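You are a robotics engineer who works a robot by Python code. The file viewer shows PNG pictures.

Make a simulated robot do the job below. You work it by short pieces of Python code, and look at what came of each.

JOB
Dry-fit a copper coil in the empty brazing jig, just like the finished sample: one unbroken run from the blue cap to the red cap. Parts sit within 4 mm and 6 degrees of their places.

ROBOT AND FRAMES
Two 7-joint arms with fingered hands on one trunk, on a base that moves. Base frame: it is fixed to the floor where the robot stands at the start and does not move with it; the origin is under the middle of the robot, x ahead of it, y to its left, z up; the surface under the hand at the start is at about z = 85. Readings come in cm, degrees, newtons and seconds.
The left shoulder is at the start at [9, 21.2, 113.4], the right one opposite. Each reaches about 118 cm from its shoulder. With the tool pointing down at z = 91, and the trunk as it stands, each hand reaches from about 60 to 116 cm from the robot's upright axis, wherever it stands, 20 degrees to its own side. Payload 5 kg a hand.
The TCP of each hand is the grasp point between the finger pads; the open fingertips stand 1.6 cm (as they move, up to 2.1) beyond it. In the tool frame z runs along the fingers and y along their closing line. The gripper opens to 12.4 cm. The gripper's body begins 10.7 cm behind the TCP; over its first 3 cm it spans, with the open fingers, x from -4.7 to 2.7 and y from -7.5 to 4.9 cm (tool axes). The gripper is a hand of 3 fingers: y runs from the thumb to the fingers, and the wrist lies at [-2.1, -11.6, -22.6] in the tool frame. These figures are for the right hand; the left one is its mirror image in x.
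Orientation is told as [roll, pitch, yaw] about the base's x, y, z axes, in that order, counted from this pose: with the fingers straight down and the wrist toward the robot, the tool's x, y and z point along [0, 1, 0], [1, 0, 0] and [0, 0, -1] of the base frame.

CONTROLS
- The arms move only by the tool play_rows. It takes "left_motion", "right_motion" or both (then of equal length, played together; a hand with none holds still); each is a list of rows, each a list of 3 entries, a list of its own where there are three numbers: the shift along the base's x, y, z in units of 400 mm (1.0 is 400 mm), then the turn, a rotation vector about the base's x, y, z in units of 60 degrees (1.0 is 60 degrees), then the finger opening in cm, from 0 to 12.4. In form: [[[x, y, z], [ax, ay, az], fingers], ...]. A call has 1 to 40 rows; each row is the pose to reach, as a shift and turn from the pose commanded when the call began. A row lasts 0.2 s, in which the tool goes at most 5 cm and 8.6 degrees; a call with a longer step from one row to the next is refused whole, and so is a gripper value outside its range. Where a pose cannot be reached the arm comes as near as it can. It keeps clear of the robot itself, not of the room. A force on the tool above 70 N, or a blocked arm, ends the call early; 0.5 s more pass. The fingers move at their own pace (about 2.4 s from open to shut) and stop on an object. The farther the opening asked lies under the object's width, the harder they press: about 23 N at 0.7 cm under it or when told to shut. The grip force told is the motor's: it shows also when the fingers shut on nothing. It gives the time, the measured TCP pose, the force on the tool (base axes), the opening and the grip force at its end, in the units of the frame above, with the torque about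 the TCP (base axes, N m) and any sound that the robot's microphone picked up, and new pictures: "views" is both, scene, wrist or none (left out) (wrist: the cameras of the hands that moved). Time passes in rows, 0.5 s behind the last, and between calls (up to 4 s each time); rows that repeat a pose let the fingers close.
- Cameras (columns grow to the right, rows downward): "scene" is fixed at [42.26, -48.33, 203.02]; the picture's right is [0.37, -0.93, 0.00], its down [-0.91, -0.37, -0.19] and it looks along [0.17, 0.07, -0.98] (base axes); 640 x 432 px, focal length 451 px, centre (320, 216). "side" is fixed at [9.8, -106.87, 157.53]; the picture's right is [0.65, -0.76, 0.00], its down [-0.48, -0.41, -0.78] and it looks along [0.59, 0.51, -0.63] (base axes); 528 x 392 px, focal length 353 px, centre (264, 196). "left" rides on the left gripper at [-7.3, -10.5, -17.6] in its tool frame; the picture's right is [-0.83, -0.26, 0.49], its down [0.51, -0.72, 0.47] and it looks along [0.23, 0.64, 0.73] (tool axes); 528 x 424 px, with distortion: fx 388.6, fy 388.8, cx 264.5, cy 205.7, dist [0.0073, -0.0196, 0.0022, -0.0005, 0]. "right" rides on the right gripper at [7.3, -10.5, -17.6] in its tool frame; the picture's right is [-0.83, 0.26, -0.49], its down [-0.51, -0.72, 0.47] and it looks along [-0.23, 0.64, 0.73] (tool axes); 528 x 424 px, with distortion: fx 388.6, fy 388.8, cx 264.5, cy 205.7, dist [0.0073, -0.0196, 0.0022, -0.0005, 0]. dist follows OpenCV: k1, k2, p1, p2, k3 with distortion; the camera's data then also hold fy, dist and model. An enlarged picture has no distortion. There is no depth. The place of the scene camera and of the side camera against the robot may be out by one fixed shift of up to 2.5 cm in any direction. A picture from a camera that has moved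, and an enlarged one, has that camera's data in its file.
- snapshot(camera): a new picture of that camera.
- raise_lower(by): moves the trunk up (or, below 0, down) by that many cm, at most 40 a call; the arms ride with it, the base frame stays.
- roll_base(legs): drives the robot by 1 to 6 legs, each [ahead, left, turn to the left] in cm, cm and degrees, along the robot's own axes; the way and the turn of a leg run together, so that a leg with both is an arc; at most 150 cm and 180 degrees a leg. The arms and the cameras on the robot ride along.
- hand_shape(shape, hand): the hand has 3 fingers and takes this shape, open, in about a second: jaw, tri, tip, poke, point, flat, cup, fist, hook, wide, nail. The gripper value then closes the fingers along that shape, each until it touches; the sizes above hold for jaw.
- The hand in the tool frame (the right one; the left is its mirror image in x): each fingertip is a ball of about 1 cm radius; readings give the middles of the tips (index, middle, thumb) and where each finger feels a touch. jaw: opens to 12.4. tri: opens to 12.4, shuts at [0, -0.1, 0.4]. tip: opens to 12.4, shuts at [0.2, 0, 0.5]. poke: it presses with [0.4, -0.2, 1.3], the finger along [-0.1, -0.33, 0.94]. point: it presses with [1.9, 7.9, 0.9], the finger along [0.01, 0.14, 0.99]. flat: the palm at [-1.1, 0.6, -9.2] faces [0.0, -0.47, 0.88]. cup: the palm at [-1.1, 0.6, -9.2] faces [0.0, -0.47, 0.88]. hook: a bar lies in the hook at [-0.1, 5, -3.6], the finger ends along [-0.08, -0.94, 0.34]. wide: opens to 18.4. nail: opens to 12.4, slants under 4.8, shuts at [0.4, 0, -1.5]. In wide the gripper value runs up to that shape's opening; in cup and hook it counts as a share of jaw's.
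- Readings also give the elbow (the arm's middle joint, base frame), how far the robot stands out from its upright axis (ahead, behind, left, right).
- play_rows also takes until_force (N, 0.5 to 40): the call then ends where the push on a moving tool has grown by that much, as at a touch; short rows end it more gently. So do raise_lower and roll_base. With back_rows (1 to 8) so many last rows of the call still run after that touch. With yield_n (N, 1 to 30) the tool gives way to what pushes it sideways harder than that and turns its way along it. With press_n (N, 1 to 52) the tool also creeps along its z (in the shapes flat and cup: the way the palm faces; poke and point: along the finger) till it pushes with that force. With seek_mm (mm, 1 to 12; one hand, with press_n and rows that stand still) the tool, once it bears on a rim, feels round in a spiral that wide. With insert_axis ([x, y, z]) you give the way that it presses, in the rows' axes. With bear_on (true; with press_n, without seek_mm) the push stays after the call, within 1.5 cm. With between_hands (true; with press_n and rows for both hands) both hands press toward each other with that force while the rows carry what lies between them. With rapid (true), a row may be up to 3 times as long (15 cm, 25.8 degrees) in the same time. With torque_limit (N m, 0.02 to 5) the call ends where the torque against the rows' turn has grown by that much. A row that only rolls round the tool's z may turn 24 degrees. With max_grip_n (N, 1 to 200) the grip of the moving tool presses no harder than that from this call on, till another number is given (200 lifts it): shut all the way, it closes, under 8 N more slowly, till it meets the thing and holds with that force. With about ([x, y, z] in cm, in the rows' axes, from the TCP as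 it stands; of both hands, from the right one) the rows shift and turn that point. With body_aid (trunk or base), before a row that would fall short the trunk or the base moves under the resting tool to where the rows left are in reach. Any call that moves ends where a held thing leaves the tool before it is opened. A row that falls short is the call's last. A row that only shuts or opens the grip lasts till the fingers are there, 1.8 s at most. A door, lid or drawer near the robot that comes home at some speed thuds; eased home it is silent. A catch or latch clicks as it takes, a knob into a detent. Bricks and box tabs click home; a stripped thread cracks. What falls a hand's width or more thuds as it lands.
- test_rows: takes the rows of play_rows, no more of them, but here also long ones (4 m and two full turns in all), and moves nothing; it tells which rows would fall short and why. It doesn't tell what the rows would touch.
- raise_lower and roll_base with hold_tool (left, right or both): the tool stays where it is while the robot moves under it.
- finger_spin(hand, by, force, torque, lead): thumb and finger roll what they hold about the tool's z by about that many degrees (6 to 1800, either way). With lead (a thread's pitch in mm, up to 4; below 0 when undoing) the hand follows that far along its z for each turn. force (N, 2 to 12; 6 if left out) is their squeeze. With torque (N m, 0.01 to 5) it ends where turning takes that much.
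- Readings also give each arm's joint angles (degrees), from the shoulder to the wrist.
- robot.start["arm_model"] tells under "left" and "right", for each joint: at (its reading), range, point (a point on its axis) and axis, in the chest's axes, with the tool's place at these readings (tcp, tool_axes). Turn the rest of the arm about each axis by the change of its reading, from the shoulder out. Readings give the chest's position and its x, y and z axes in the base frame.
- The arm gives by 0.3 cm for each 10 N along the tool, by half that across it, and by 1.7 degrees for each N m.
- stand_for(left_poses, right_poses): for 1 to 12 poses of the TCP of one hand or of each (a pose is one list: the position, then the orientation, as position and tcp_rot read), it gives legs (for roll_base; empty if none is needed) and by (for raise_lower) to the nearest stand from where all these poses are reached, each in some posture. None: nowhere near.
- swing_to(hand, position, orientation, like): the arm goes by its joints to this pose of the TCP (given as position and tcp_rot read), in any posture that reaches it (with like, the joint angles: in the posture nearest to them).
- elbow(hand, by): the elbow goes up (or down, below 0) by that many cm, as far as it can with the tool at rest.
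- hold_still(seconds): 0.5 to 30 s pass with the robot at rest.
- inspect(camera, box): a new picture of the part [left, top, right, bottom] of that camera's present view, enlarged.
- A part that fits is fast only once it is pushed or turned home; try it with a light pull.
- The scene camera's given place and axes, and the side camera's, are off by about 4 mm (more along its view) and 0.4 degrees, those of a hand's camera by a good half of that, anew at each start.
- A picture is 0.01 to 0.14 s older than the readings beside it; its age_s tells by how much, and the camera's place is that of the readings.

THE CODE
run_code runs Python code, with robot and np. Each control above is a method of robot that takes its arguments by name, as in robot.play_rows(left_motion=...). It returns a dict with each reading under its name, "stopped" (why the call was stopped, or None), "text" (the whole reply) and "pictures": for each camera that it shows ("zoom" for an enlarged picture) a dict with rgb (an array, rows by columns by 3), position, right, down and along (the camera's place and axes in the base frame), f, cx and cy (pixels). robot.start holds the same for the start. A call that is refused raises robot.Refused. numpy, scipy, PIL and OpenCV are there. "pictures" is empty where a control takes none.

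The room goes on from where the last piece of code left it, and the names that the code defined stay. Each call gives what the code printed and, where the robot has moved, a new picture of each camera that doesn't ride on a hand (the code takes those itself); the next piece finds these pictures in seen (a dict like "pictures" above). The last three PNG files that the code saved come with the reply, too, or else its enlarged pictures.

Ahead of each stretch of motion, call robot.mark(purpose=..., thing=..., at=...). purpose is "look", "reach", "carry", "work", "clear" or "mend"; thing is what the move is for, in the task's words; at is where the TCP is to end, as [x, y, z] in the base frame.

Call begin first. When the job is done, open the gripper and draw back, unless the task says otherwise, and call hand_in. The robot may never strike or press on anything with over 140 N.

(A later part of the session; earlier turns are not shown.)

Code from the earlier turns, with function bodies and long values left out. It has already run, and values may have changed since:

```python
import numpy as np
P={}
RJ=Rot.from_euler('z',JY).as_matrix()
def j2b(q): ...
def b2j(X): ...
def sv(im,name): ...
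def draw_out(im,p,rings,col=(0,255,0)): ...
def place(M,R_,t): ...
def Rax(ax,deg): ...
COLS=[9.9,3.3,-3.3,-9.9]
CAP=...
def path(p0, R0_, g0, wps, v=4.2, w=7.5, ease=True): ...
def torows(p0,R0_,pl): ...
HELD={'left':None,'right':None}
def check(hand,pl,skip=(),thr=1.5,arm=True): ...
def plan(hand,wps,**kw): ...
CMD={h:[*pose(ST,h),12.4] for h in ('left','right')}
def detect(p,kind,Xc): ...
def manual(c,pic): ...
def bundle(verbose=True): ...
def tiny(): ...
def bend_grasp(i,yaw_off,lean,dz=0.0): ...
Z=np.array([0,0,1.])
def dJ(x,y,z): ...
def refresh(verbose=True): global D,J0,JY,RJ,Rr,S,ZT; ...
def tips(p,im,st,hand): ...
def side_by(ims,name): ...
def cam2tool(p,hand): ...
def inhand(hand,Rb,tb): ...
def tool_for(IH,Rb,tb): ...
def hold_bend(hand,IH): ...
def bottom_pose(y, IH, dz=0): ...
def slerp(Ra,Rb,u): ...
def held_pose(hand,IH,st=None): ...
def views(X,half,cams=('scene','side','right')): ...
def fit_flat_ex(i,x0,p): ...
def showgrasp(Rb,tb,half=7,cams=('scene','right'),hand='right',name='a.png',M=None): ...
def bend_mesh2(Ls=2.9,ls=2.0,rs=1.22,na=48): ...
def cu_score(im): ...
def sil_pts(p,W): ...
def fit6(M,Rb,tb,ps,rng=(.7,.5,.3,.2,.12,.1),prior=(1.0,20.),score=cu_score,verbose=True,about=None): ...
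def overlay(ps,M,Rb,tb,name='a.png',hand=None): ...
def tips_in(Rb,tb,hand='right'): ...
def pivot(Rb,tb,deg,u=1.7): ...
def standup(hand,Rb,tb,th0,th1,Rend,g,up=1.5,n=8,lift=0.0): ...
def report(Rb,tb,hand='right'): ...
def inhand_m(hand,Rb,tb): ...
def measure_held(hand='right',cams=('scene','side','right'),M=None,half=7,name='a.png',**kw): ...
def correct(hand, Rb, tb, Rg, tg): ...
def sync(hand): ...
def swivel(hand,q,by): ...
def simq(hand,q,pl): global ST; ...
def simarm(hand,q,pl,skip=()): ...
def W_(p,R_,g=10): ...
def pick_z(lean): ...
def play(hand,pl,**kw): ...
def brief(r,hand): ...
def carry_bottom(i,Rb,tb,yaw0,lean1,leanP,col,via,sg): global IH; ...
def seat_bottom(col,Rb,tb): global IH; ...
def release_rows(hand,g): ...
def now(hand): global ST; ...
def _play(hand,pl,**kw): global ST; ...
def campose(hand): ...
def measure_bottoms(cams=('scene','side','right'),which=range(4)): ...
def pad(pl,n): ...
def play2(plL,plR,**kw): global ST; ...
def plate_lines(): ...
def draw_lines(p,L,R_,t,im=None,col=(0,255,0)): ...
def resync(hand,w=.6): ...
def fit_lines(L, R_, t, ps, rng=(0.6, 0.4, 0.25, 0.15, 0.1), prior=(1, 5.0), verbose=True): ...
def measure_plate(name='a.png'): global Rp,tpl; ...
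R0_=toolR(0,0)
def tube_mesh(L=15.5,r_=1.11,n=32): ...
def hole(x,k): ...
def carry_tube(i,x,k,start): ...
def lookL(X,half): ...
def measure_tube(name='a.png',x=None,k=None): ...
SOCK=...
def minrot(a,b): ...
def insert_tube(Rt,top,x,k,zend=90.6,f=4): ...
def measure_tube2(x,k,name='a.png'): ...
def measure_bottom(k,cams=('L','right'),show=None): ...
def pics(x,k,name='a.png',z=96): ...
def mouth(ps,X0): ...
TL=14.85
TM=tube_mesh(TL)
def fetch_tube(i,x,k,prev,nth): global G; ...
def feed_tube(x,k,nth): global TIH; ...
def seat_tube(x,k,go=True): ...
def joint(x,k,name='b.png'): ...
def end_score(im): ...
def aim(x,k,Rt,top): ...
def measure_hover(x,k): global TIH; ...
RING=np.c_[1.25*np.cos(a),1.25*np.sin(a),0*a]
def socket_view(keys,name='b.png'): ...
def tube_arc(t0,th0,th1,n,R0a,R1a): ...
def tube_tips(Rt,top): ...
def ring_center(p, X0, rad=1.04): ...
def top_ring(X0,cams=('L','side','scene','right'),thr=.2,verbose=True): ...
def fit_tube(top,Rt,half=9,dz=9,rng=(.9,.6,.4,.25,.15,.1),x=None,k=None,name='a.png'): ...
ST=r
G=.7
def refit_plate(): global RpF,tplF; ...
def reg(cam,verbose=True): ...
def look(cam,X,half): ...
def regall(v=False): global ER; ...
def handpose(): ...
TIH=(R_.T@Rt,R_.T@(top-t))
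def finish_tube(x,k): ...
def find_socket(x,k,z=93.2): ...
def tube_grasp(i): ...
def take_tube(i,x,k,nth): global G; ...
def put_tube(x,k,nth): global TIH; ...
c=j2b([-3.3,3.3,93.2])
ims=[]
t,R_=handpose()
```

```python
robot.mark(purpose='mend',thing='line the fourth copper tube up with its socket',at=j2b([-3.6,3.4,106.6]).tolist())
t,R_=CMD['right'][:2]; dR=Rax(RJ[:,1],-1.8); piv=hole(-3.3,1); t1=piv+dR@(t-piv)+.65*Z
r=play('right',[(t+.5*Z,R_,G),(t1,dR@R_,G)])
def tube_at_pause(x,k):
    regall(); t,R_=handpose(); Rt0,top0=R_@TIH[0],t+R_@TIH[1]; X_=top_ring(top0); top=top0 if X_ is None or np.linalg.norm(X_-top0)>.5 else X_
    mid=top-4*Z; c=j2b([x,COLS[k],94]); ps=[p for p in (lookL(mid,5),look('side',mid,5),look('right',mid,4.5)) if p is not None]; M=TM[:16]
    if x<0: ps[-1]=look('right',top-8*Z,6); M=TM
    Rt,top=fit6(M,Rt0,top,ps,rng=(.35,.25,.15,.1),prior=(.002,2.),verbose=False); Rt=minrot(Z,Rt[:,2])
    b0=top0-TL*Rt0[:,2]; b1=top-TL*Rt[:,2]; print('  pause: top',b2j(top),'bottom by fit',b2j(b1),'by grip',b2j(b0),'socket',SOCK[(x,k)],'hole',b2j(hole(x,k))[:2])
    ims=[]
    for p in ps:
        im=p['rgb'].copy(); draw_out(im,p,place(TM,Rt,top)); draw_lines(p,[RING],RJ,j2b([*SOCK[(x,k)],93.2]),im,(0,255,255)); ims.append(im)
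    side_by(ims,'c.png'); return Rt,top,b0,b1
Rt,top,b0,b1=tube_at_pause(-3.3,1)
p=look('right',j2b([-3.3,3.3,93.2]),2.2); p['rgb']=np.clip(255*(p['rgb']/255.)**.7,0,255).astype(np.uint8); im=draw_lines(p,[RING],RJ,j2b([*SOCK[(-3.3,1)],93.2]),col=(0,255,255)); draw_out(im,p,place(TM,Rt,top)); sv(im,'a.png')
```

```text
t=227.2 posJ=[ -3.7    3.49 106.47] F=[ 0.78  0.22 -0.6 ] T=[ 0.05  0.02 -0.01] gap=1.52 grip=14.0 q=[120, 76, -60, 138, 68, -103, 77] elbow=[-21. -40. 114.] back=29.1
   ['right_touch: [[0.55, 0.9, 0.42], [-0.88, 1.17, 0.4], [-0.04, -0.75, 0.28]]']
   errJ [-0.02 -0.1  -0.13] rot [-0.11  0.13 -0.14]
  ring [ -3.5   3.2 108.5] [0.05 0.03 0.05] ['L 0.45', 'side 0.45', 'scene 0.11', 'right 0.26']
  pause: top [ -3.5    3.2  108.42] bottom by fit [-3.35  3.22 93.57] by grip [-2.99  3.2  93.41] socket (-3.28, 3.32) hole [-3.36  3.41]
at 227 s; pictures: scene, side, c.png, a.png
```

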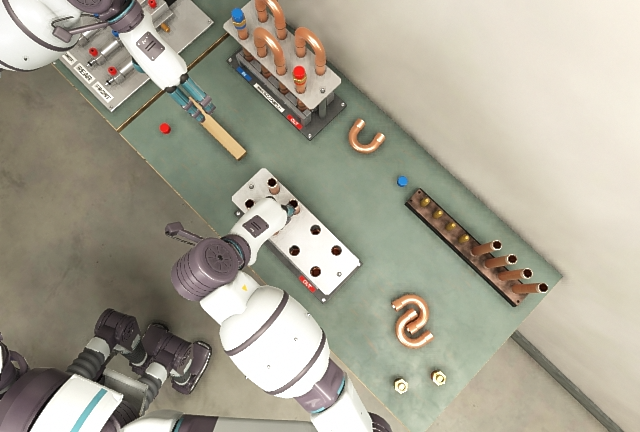

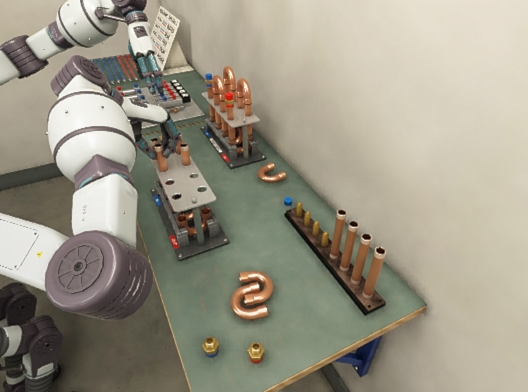

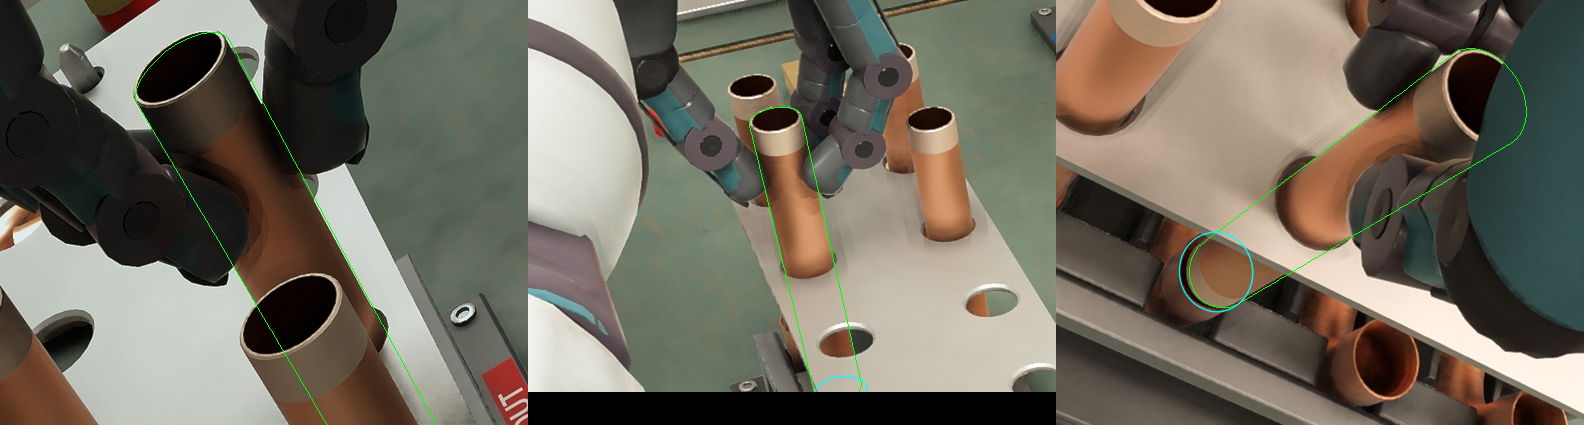

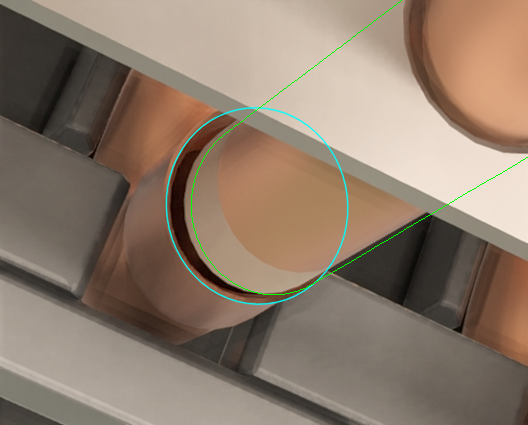

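```python
robot.mark(purpose='work',thing='seat the fourth copper tube in its socket',at=j2b([-3.6,3.4,104.6]).tolist())
t,R_=CMD['right'][:2]
r=play('right',plan('right',[(t+dJ(.03,0.02,-.3),R_,G),(t+dJ(.05,0.03,-2.8),R_,G)],v=.3,ease=False),until_force=4)
t,R_=campose('right'); print(top_ring(t+R_@TIH[1]+.15*Z)); pics(-3.3,1)
```

```text
t=229.5 posJ=[ -3.59   3.46 104.53] F=[-0.04  0.09  0.1 ] T=[0.03 0.05 0.01] gap=1.44 grip=13.3 q=[118, 76, -61, 139, 66, -102, 78] elbow=[-21. -40. 113.] back=29.0
   ['right_touch: [[0.61, 0.93, 0.41], [-0.78, 0.98, 0.34], [-0.09, -0.92, 0.3]]', "stopped in row 9 (right hand): the force on the tool changed by as much as was asked; the commanded pose now lies on the row's line, as far along as the tool got"]
   errJ [ 0.04 -0.16  0.73] rot [-0.11  0.13 -0.24]
  ring [ -3.44   3.28 106.61] [0.04 0.04 0.05] ['L 0.45', 'side 0.45', 'scene 0.12', 'right 0.26']
[ 52.89 -34.56 106.61]
at 229 s; pictures: scene, side, a.png
```

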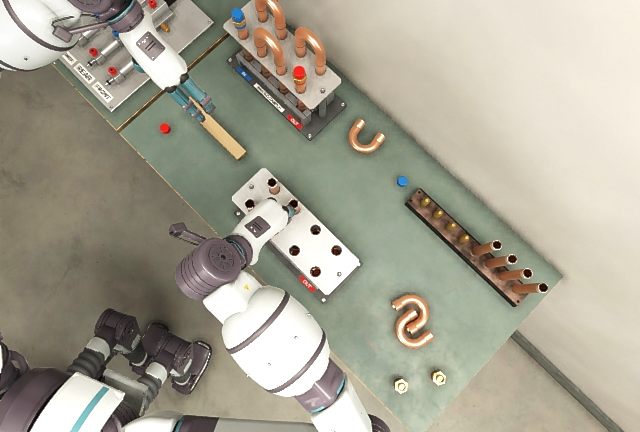

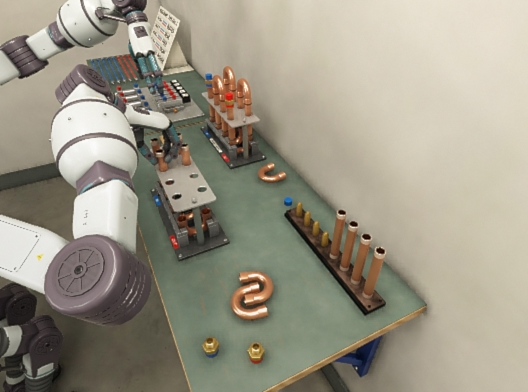

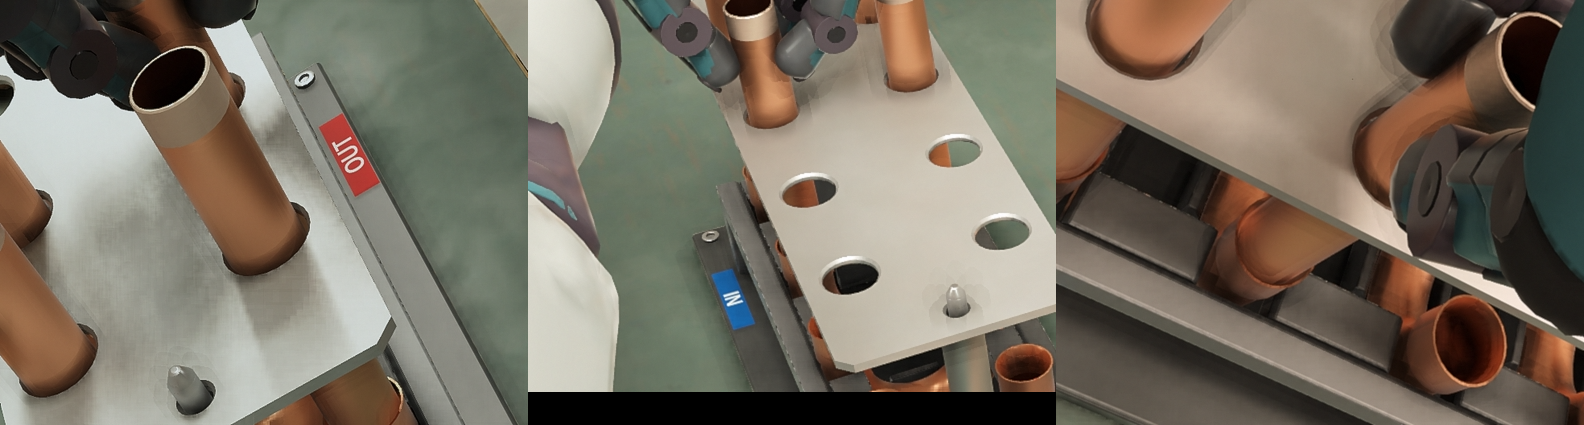

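```python
def fetch_tube(i,x,k,prev,nth):
    t,R_,_=CMD['right']; HELD['right']=None
    CAP['T%g_%d'%prev]=((prev[0],COLS[prev[1]],92),(prev[0],COLS[prev[1]],105.6),1.15)
    gp=tube_grasp(i)
    rel=[(t,R_,2.6),(t+.3*Z,R_,2.9),(t+1.5*Z,R_,2.9)]
    pl=path(*rel[-1],[(t+dJ(0,0,6),R0_,3.0),(gp+dJ(-8,3,11),R0_,4.6),(gp+5.5*Z,R0_,4.6),(gp+2.5*Z,R0_,4.6)])
    pl+=[(gp+1.0*Z,R0_,4.6),(gp+.2*Z,R0_,4.6),(gp,R0_,4.6)]
    check('right',pl,thr=.6); simarm('right',ST['right_joint angles'],pl); tr=robot.test_rows(right_motion=torows(t,R_,rel+pl)); assert 'every row is in reach' in tr['text'],tr['text']
    robot.mark(purpose='reach',thing=nth+' copper tube',at=gp.tolist())
    play('right',rel+pl); tiny()
def feed(x,k,nth):
    global TIH
    regall(); t,R_=handpose(); Rt,top=fit_tube(t+R_@[-.12,.2,-2.0],R_@R0_.T,x=x,k=k); TIH=(R_.T@Rt,R_.T@(top-t))
    assert abs(top[2]-TL-102.2)<.7
    at,bot=aim(x,k,Rt,top); t,R_=CMD['right'][:2]; d=dJ(*np.clip((hole(x,k)-j2b([*SOCK[(x,k)],100.9]))@RJ*[1,1,0],-.3,.3))*.25
    def at2(z): p,Rq,g=at(z); return p+d,Rq,g
    pl=path(t,R_,G,[at2(bot[2]-.5)],v=.3,w=1.0,ease=False); pl+=path(*pl[-1],[at2(100.2)],v=.4,ease=False)
    for z,v in ((94.7,1.5),(93.95,.7)): pl+=path(*pl[-1],[at(z)],v=v,ease=False)
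    robot.mark(purpose='work',thing='feed the '+nth+' copper tube through the plate into its socket',at=(hole(x,k)+3.8*Z).tolist())
    r=play('right',pl,until_force=3)
    if r['stopped']: pics(x,k,'b.png',z=101); return None
    return tube_at_pause(x,k)
def seat(x,k,top,bot):
    a_=(top-bot)/np.linalg.norm(top-bot); at,bot=aim(x,k,minrot(Z,a_),top)
    t,R_=CMD['right'][:2]; pl=path(t,R_,G,[at(bot[2]-.25)],v=.2,w=.8,ease=False); pl+=path(*pl[-1],[at(90.9)],v=.3,ease=False)
    r=play('right',pl,until_force=4); t,R_=campose('right'); X_=top_ring(t+R_@TIH[1]); pics(x,k,'b.png')
fetch_tube(4,3.3,2,(-3.3,1),'fifth')
```

```text
rows 19 near: {} joint margin 7 q [110.  82. -61.  75.  75. -68.  15.]
  arm clearance (np.float64(16.3), 'plate', 0) margin 7 q [110.  82. -61.  75.  75. -68.  15.] elbow [-25. -43. 112.]
 t=235.0 posJ=[ 28.83 -34.15  99.97] F=[-0.46  0.57  0.4 ] T=[-0.01 -0.01  0.02] gap=4.73 grip=0.1 q=[108, 82, -59, 75, 74, -68, 15] elbow=[-25. -43. 112.] back=29.0
   errJ [-0.05 -0.15 -0.07] rot [ 0.2  -0.   -0.11]
at 235 s; pictures: scene, side
```

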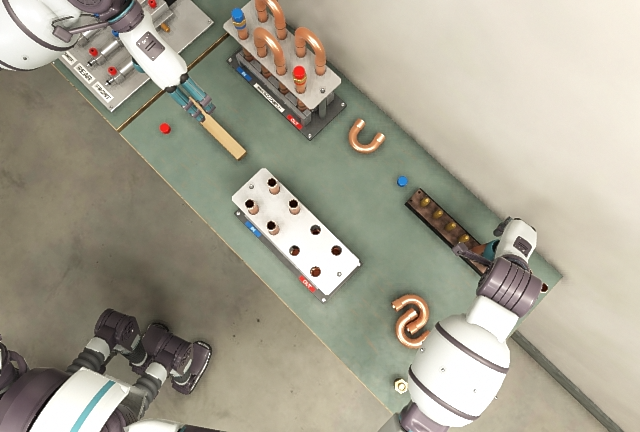

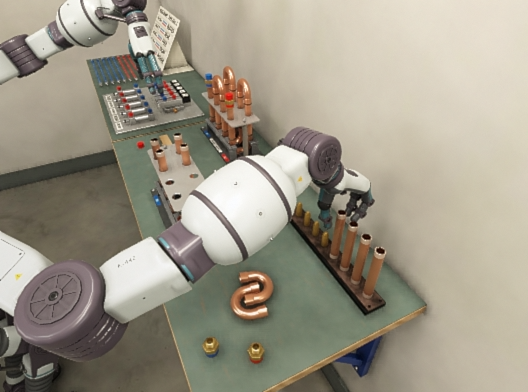

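```python
take_tube(4,3.3,2,'fifth')
```

```text
plate fit pts [208, 168] med 0.013 cJ [ -0.12   0.09 100.9 ] rotJ [ 0.11 -0.17  0.1 ]
  socket (3.3, 2) (3.15, -3.36) -> (np.float64(3.15), np.float64(-3.33)) q 1.08
  ring [ 29.   -34.04 101.88] [0.03 0.01 0.04] ['L 0.45', 'side 0.45', 'right 0.32']
 t=237.7 posJ=[ 28.93 -34.18  99.88] F=[ 0.16  0.39 -1.1 ] T=[ 0.01 -0.02 -0.01] gap=1.42 grip=14.1 q=[108, 82, -59, 75, 75, -68, 15] elbow=[-25. -43. 112.] back=29.0
   ['right_touch: [[0.6, 1.13, 0.49], [-0.84, 0.98, 0.54], [0.01, -0.8, 0.25]]']
   errJ [ 0.05 -0.19 -0.15] rot [ 0.2  -0.   -0.11]
 rows 20 near: {} joint margin 10 q [ 124.   77.  -55.  123.   74. -104.   60.]
  arm clearance (np.float64(19.5), 'plate', 16) margin 9 q [ 124.   77.  -55.  123.   74. -104.   60.] elbow [-22. -41. 115.]
 t=242.7 posJ=[  3.04  -3.22 115.12] F=[-0.13  0.05 -0.2 ] T=[ 0.    0.   -0.02] gap=1.31 grip=13.9 q=[124, 77, -54, 122, 74, -105, 60] elbow=[-22. -41. 115.] back=29.0
   ['right_touch: [[0.63, 1.02, 0.37], [-0.9, 0.96, 0.56], [-0.23, -0.83, 0.28]]']
   errJ [ 0.05 -0.14 -0.15] rot [-0.1   0.2  -0.11]
at 243 s; pictures: scene, side, b.png
```

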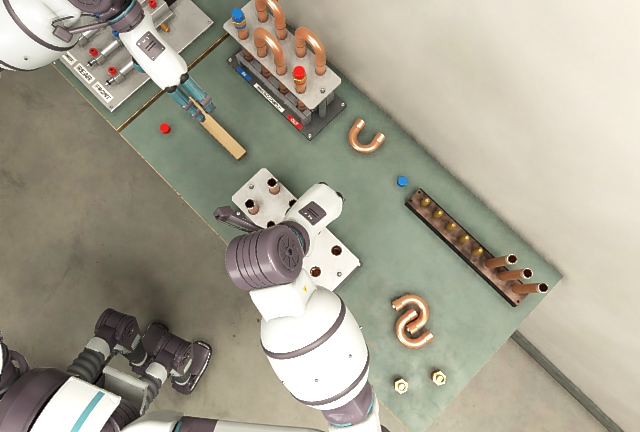

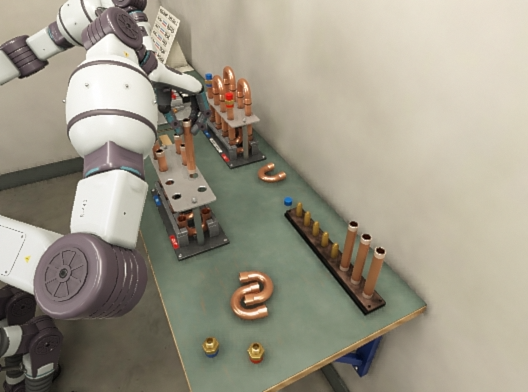

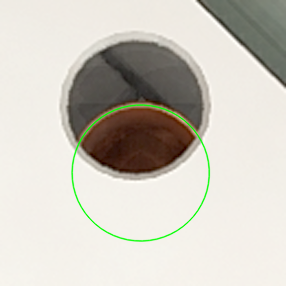

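```python
res_=feed(3.3,2,'fifth')
```

```text
ring [  3.36  -3.32 117.07] [0.05 0.05] ['side 0.44', 'scene 0.13', 'right 0.28']
  whole: top [  3.4   -3.42 117.07] (grip says [  3.27  -3.32 117.02] ) bottom [  2.83  -3.21 102.23]  end alone [  2.86  -3.23 102.21] hole [ 3.19 -3.2 ] socket (3.15, -3.33)
 t=247.2 posJ=[  2.71  -2.94 106.95] F=[-0.41 -0.06 -1.1 ] T=[-0.01  0.02 -0.02] gap=1.35 grip=13.6 q=[116, 82, -58, 130, 68, -96, 64] elbow=[-25. -43. 114.] back=29.0
   ['right_touch: [[0.71, 1.0, 0.41], [-0.94, 0.91, 0.55], [-0.09, -0.82, 0.35]]']
   errJ [-0.09 -0.04 -0.04] rot [ 0.25  0.22 -0.24]
  ring [  2.8   -3.01 108.97] [0.04 0.03 0.04] ['L 0.45', 'side 0.43', 'scene 0.13', 'right 0.28']
  pause: top [  2.79  -3.01 108.88] bottom by fit [ 3.38 -3.4  94.04] by grip [ 2.96 -3.23 94.11] socket (3.15, -3.33) hole [ 3.19 -3.2 ]
at 247 s; pictures: scene, side, a.png, c.png
```

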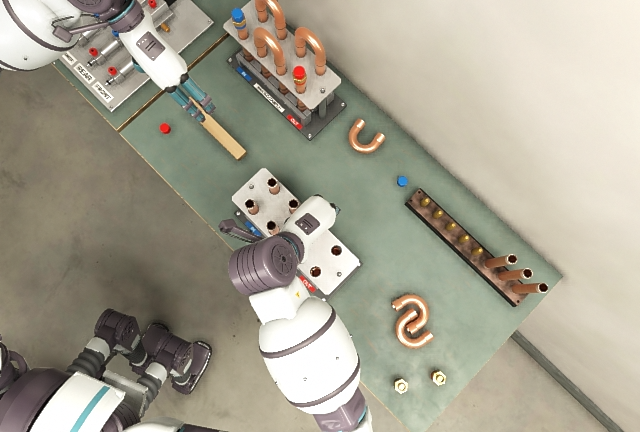

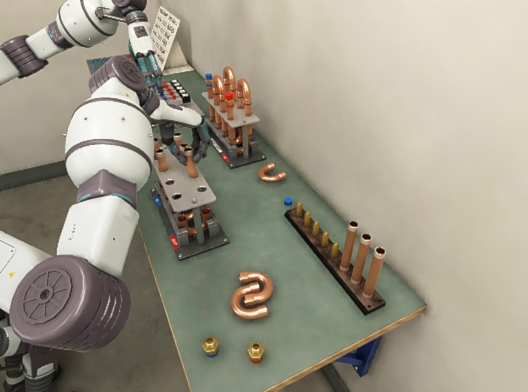

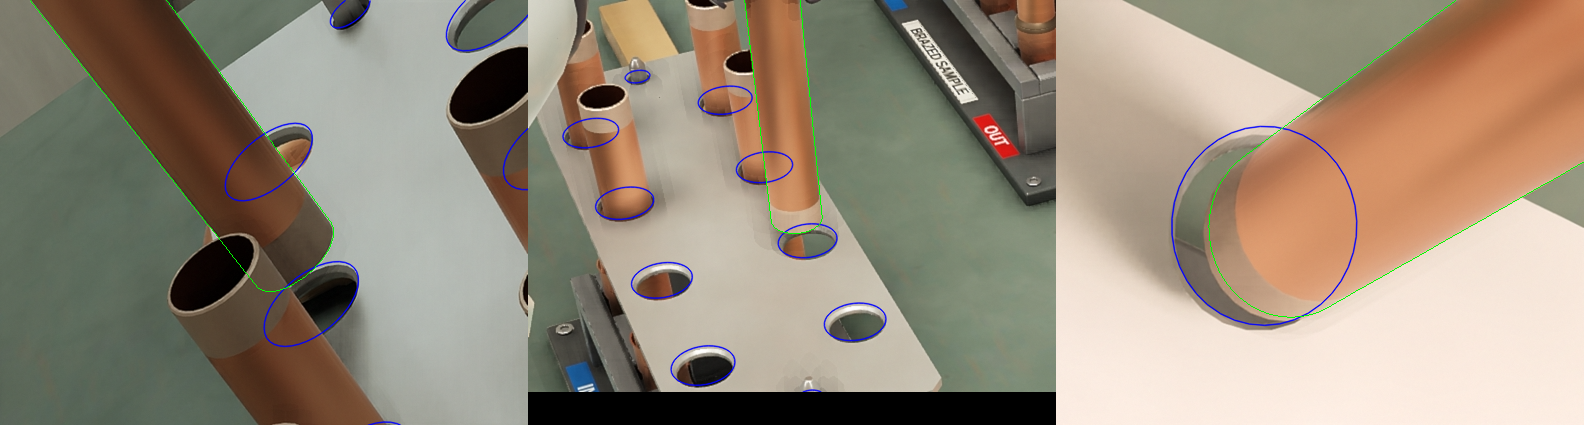

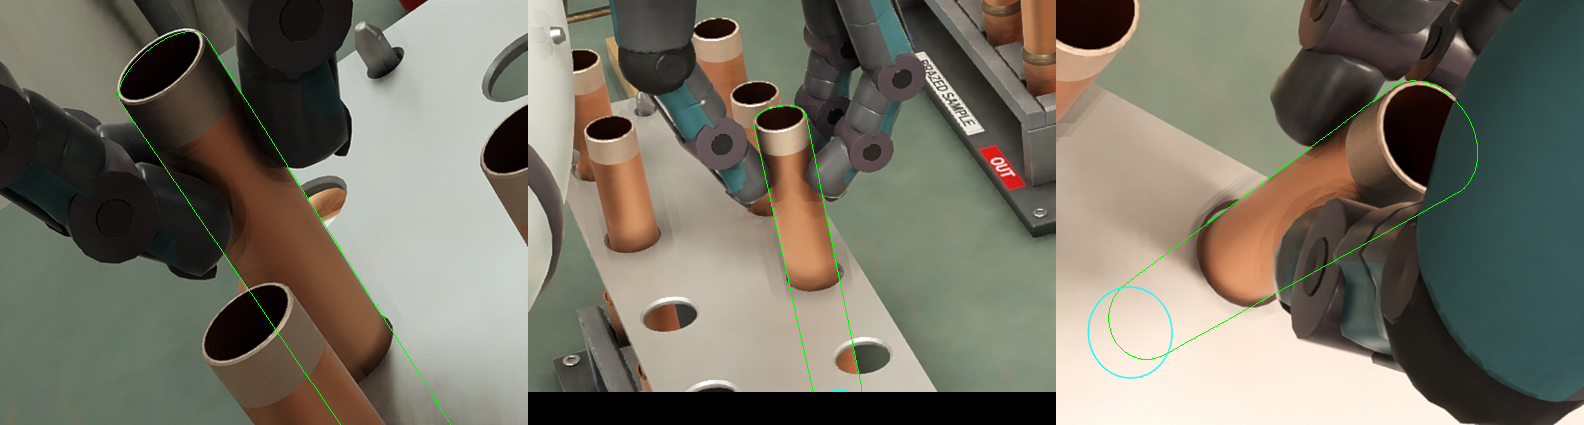

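```python
Rt,top,b0,b1=res_; bot=j2b([3.33,-3.35,b1[2]]); seat(3.3,2,top,bot)
```

```text
t=250.2 posJ=[  2.99  -3.19 104.53] F=[0.44 0.51 0.6 ] T=[-0.03 -0.   -0.02] gap=1.26 grip=14.3 q=[114, 82, -58, 129, 68, -93, 64] elbow=[-25. -44. 113.] back=29.0
   ['right_touch: [[0.81, 0.99, 0.39], [-0.91, 0.97, 0.54], [-0.15, -0.79, 0.28]]', "stopped in row 13 (right hand): the force on the tool changed by as much as was asked; the commanded pose now lies on the row's line, as far along as the tool got"]
   errJ [-0.1  -0.11  0.66] rot [-0.06 -0.05 -0.12]
  ring [  3.25  -3.23 106.55] [0.1  0.1  0.17] ['L 0.45', 'side 0.45', 'scene 0.13', 'right 0.27']
at 250 s; pictures: scene, side, b.png
```

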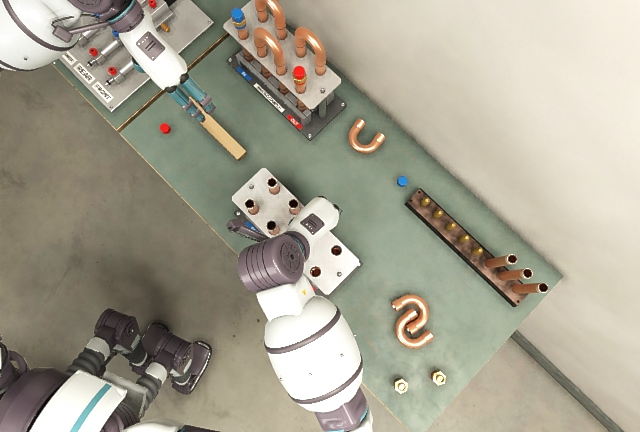

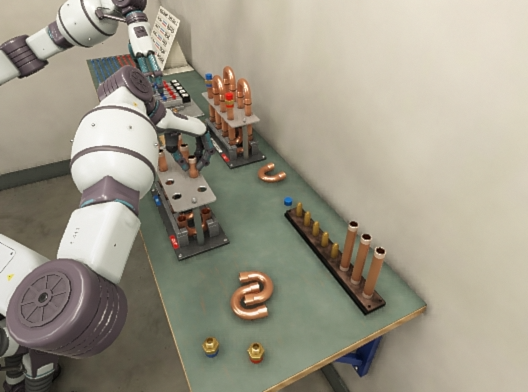

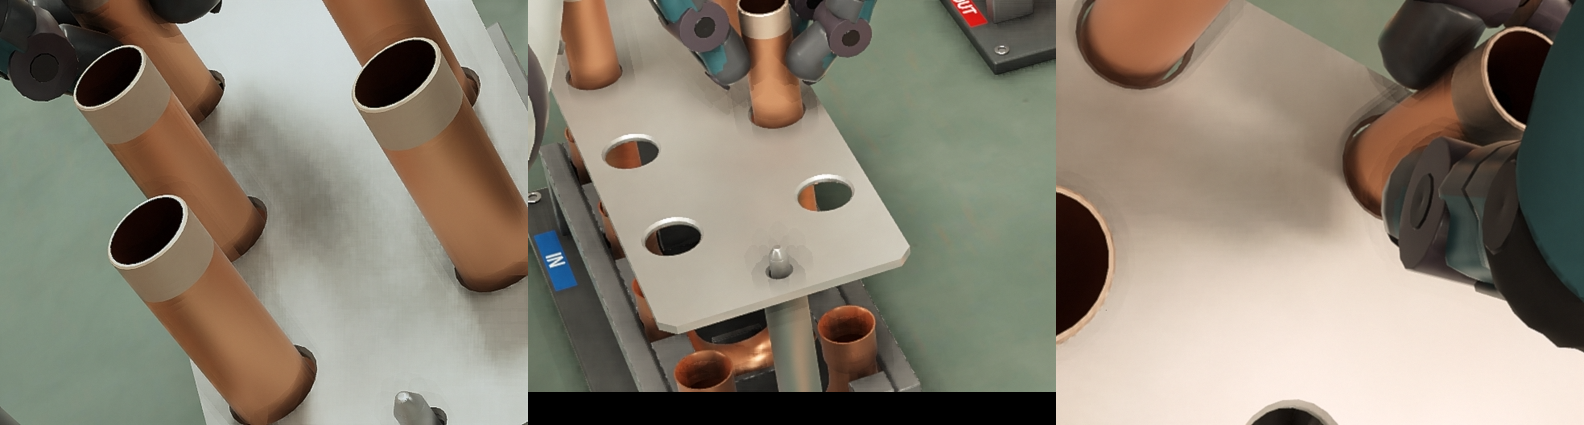

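```python
import inspect as _insp
fetch_tube(5,-3.3,2,(3.3,2),'sixth')
print(b2j(P['t5']),b2j(P['t6']),b2j(P['t7']))
```

```text
rows 18 near: {} joint margin 17 q [107.  82. -57.  70.  77. -68.   9.]
  arm clearance (np.float64(16.7), 'plate', 0) margin 17 q [107.  82. -57.  70.  77. -68.   9.] elbow [-26. -44. 112.]
 t=255.6 posJ=[ 28.87 -38.4   99.97] F=[-0.04  0.09 -0.4 ] T=[ 0.03  0.04 -0.01] gap=4.51 grip=0.0 q=[107, 82, -57, 70, 76, -68, 10] elbow=[-25. -43. 112.] back=29.0
   errJ [-0.02  0.   -0.06] rot [-0.1   0.3  -0.21]
[ 29.01 -38.45 101.88] [ 29.02 -42.86 101.88] [ 29.04 -47.24 101.88]
at 256 s; pictures: scene, side
```

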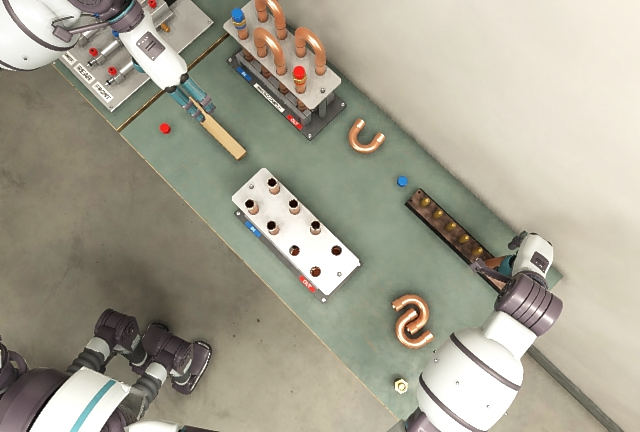

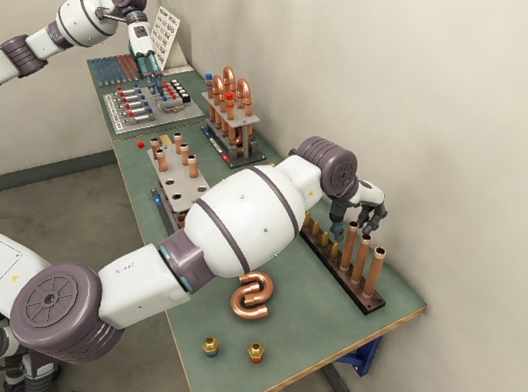

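```python
take_tube(5,-3.3,2,'sixth')
```

```text
plate fit pts [208, 151] med 0.013 cJ [ -0.12   0.09 100.9 ] rotJ [ 0.11 -0.16  0.1 ]
  socket (-3.3, 2) (-3.46, -3.36) -> (np.float64(-3.4), np.float64(-3.33)) q 1.02
  ring [ 28.97 -38.47 101.88] [0.03 0.03 0.06] ['L 0.45', 'side 0.45', 'right 0.30']
 t=257.9 posJ=[ 28.99 -38.35 100.19] F=[0.24 0.21 0.4 ] T=[-0.02 -0.01  0.03] gap=1.49 grip=9.9 q=[107, 82, -57, 70, 76, -68, 10] elbow=[-25. -44. 113.] back=29.0
   ['right_touch: [[0.61, 1.03, 0.44], [-0.86, 1.08, 0.37], [0.01, -0.8, 0.32]]']
   errJ [0.12 0.06 0.16] rot [-0.1   0.3  -0.21]
 rows 23 near: {} joint margin 6 q [ 121.   79.  -48.  131.   79. -108.   66.]
  arm clearance (np.float64(19.7), 'fitB', 0) margin 5 q [ 121.   79.  -48.  131.   79. -108.   66.] elbow [-24. -42. 115.]
 t=263.6 posJ=[ -3.44  -3.15 115.36] F=[ 0.05  0.13 -1.3 ] T=[ 0.01 -0.01  0.01] gap=1.41 grip=13.9 q=[122, 79, -48, 131, 79, -108, 66] elbow=[-24. -42. 115.] back=29.0
   ['right_touch: [[0.56, 0.97, 0.33], [-0.91, 1.09, 0.34], [-0.04, -0.83, 0.22]]']
   errJ [ 0.17 -0.05  0.09] rot [-0.1   0.3  -0.21]
at 264 s; pictures: scene, side, b.png
```

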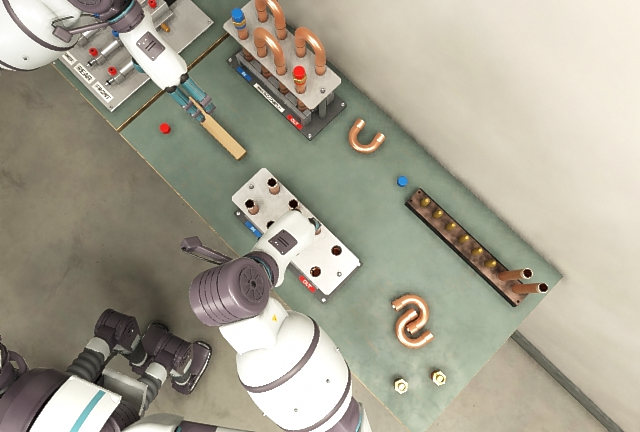

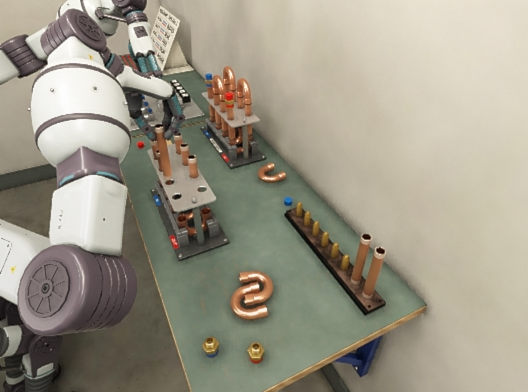

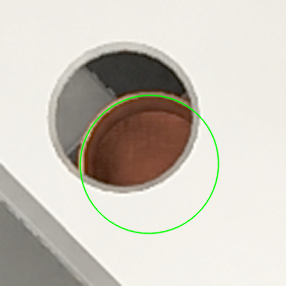

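```python
res_=feed(-3.3,2,'sixth')
```

```text
ring [ -3.19  -3.38 117.17] [0.01 0.01] ['side 0.45', 'scene 0.14', 'right 0.26']
  whole: top [ -3.17  -3.43 116.95] (grip says [ -3.27  -3.33 117.3 ] ) bottom [ -3.54  -3.25 102.11]  end alone [ -3.53  -3.27 102.26] hole [-3.41 -3.21] socket (-3.4, -3.33)
 t=267.9 posJ=[ -3.74  -2.93 107.07] F=[ 0.71  0.63 -1.  ] T=[-0.02 -0.04  0.01] gap=1.4 grip=14.5 q=[113, 84, -52, 137, 72, -99, 69] elbow=[-27. -45. 114.] back=29.0
   ['right_touch: [[0.61, 0.88, 0.32], [-0.89, 1.14, 0.34], [0.04, -0.8, 0.27]]']
   errJ [ 0.05 -0.01  0.07] rot [-0.13  0.38 -0.24]
  ring [ -3.54  -2.99 108.92] [0.02 0.02] ['side 0.45', 'scene 0.13', 'right 0.27']
  pause: top [ -3.59  -3.01 108.92] bottom by fit [-3.34 -3.42 94.08] by grip [-3.53 -3.13 94.01] socket (-3.4, -3.33) hole [-3.41 -3.21]
at 268 s; pictures: scene, side, a.png, c.png
```

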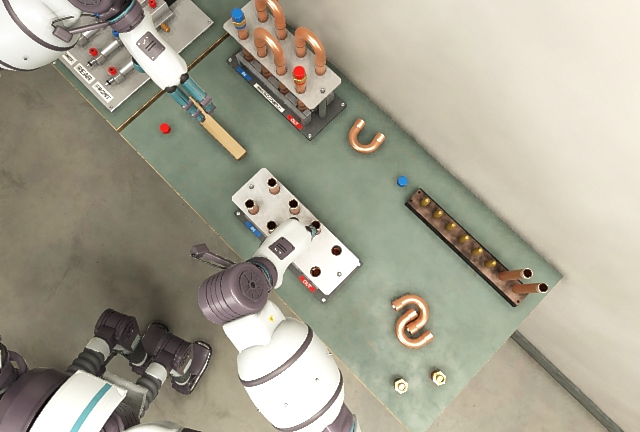

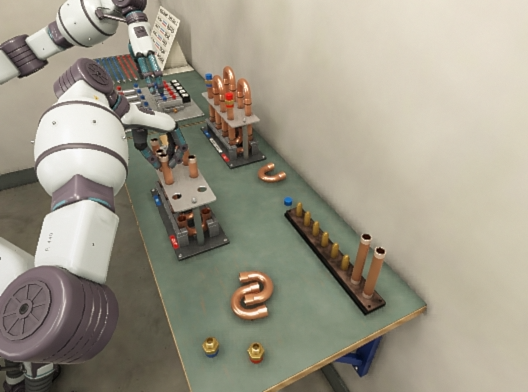

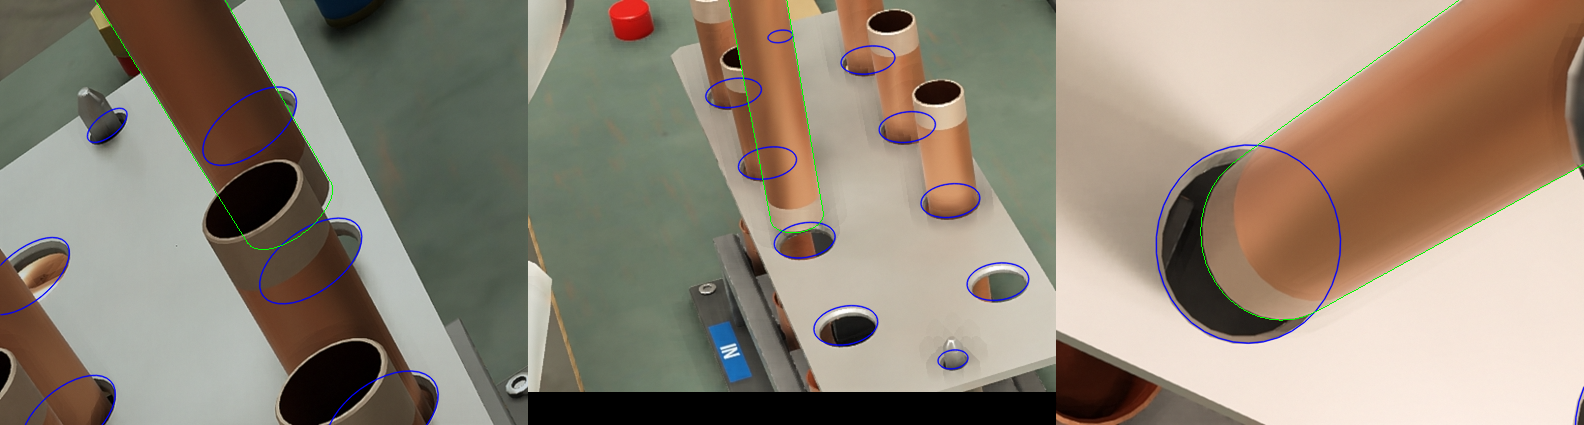

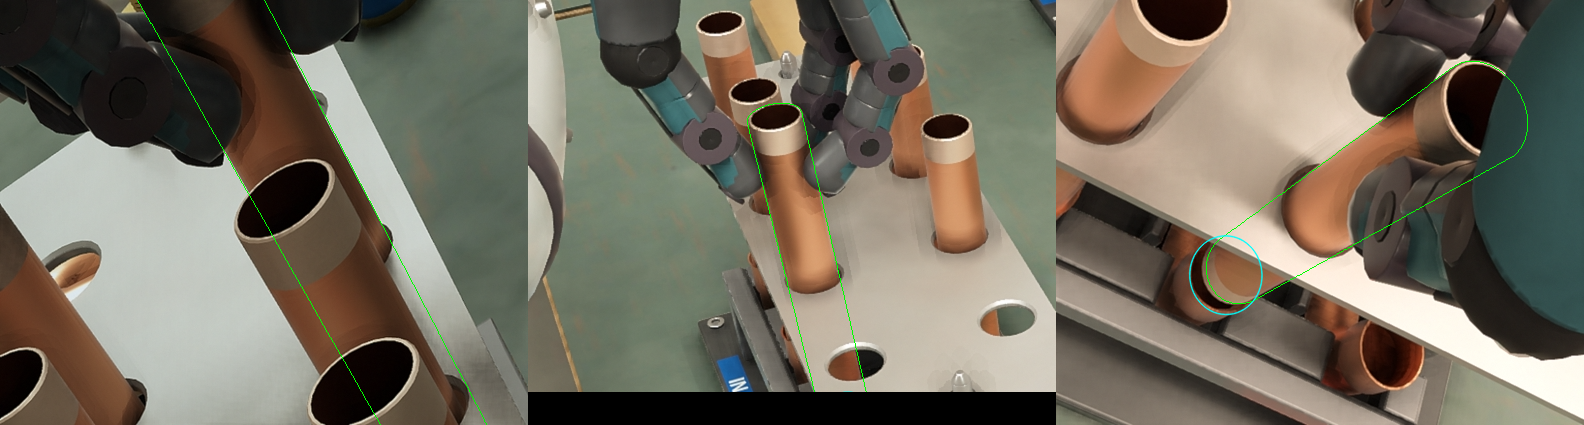

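```python
Rt,top,b0,b1=res_
def joint_zoom(x,k,Rt,top):
    p=look('right',j2b([x,COLS[k],93.6]),2.6); im=p['rgb'].copy(); raw=im.copy()
    draw_out(im,p,place(TM,Rt,top)); draw_lines(p,[RING],RJ,j2b([*SOCK[(x,k)],93.35]),im,(0,255,255)); side_by([raw,im],'c.png')
joint_zoom(-3.3,2,Rt,top)
```

```text
at 268 s; pictures: c.png
```

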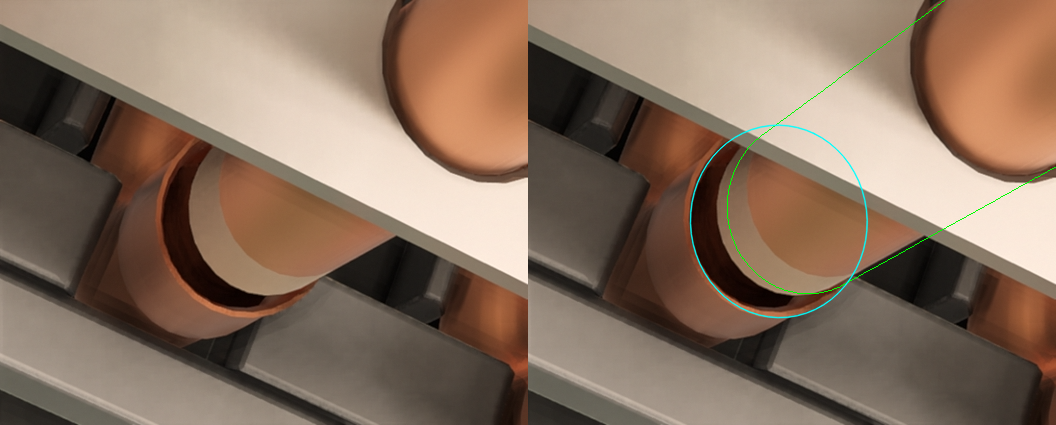

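```python
seat(-3.3,2,top,j2b([-3.38,-3.34,94.05]))
```

```text
t=270.7 posJ=[ -3.76  -3.06 104.84] F=[ 0.33 -0.51  0.  ] T=[0.03 0.   0.01] gap=1.39 grip=13.4 q=[110, 86, -52, 138, 71, -96, 70] elbow=[-28. -45. 114.] back=29.0
   ['right_touch: [[0.63, 0.91, 0.36], [-0.93, 1.08, 0.43], [-0.04, -0.76, 0.21]]', "stopped in row 12 (right hand): the force on the tool changed by as much as was asked; the commanded pose now lies on the row's line, as far along as the tool got"]
   errJ [-0.13  0.06  1.  ] rot [-0.28  0.17 -0.22]
  ring [ -3.43  -3.32 106.61] [0.09 0.04 0.08] ['L 0.45', 'side 0.45', 'scene 0.14', 'right 0.26']
at 271 s; pictures: scene, side, b.png
```

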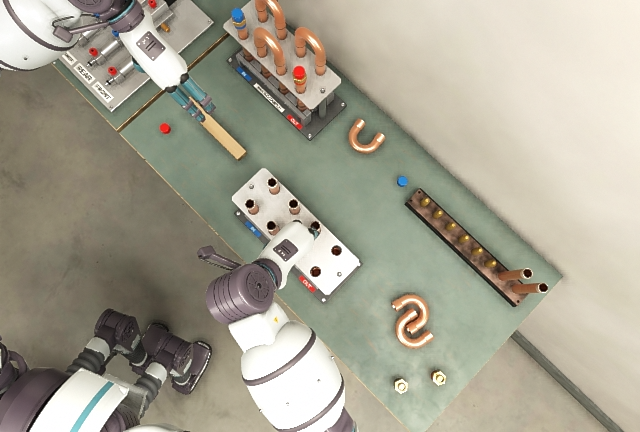

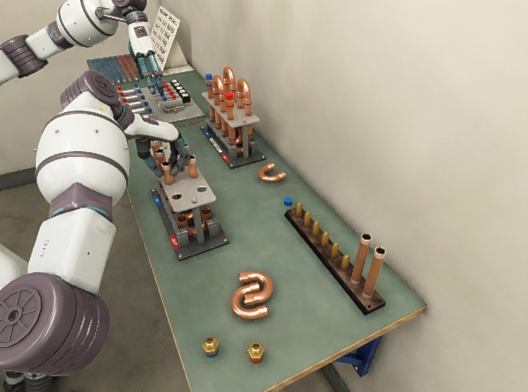

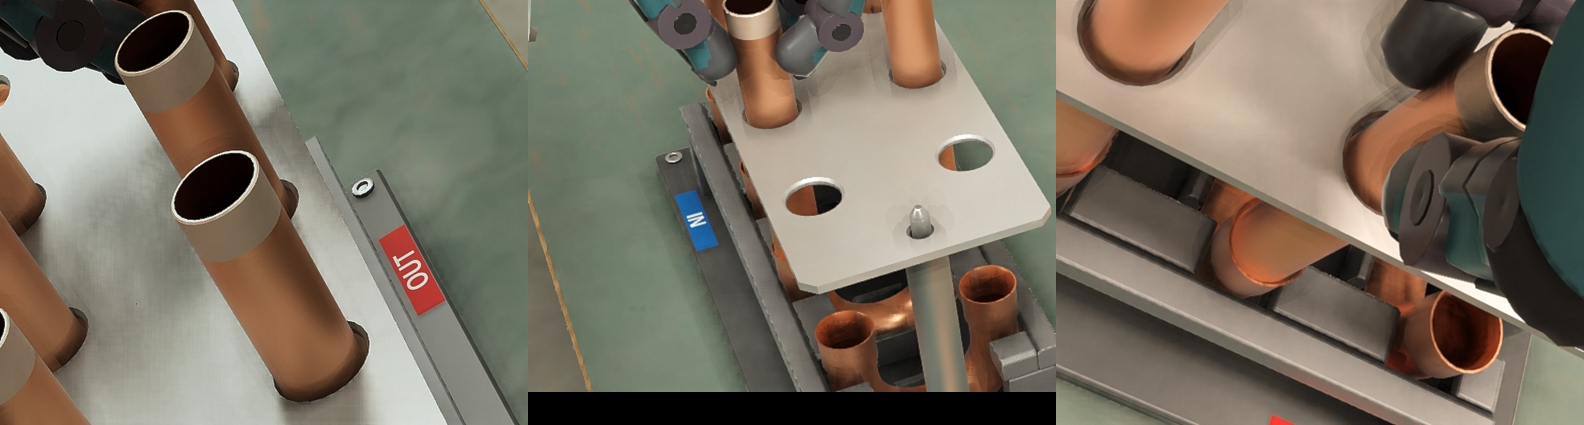

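```python
fetch_tube(6,3.3,3,(-3.3,2),'seventh')
```

```text
rows 20 near: {} joint margin 8 q [103.  82. -52.  65.  78. -68.   3.]
  arm clearance (np.float64(19.4), 'fitB', 19) margin 8 q [103.  82. -52.  65.  78. -68.   3.] elbow [-26. -44. 112.]
 t=276.5 posJ=[ 28.96 -42.94  99.93] F=[ 0.83  0.35 -0.1 ] T=[-0.02  0.    0.02] gap=4.59 grip=0.1 q=[105, 82, -54, 64, 78, -68, 3] elbow=[-26. -44. 112.] back=29.0
   errJ [ 0.06 -0.14 -0.1 ] rot [ 0.1  -0.   -0.11]
at 277 s; pictures: scene, side
```

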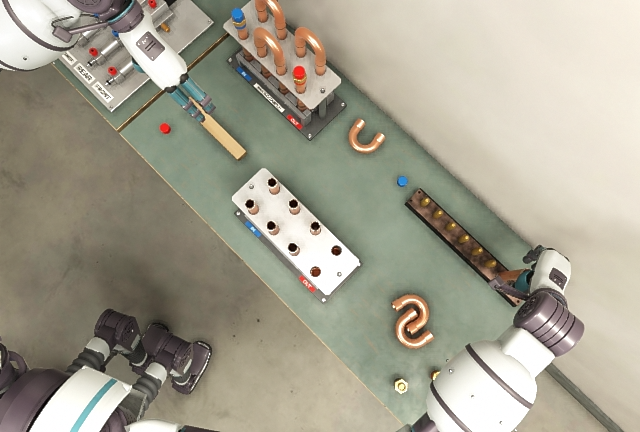

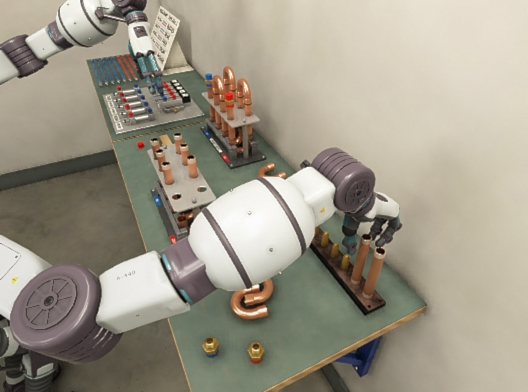

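```python
take_tube(6,3.3,3,'seventh')
```

```text
plate fit pts [208, 145] med 0.014 cJ [ -0.13   0.08 100.9 ] rotJ [ 0.13 -0.19  0.09]
  socket (3.3, 3) (3.35, -9.86) -> (np.float64(3.35), np.float64(-9.86)) q 1.16
  ring [ 29.02 -42.84 101.9 ] [0.02 0.02 0.04] ['L 0.45', 'side 0.45', 'right 0.30']
 t=278.9 posJ=[ 28.79 -42.83  99.93] F=[ 1.02 -0.11  0.4 ] T=[-0.02 -0.01  0.  ] gap=1.44 grip=14.1 q=[104, 83, -54, 65, 78, -68, 3] elbow=[-26. -43. 112.] back=29.0
   ['right_touch: [[0.72, 1.13, 0.51], [-0.78, 1.09, 0.51], [0.09, -0.7, 0.25]]']
   errJ [-0.12 -0.03 -0.11] rot [ 0.1  -0.   -0.11]
 rows 21 near: {} joint margin 13 q [ 117.   85.  -47.  122.   76. -101.   53.]
  arm clearance (np.float64(19.6), 'fitB', 0) margin 13 q [ 117.   85.  -47.  122.   76. -101.   53.] elbow [-27. -45. 115.]
 t=284.1 posJ=[  2.93  -9.77 115.11] F=[ 0.1 -0.5 -0.5] T=[ 0.   -0.03 -0.01] gap=1.44 grip=13.8 q=[116, 85, -46, 122, 76, -101, 53] elbow=[-27. -45. 115.] back=29.0
   ['right_touch: [[0.71, 1.1, 0.44], [-0.74, 1.04, 0.34], [0.0, -0.73, 0.31]]']
   errJ [-0.06 -0.07 -0.16] rot [ 0.1  -0.   -0.11]
at 284 s; pictures: scene, side, b.png
```

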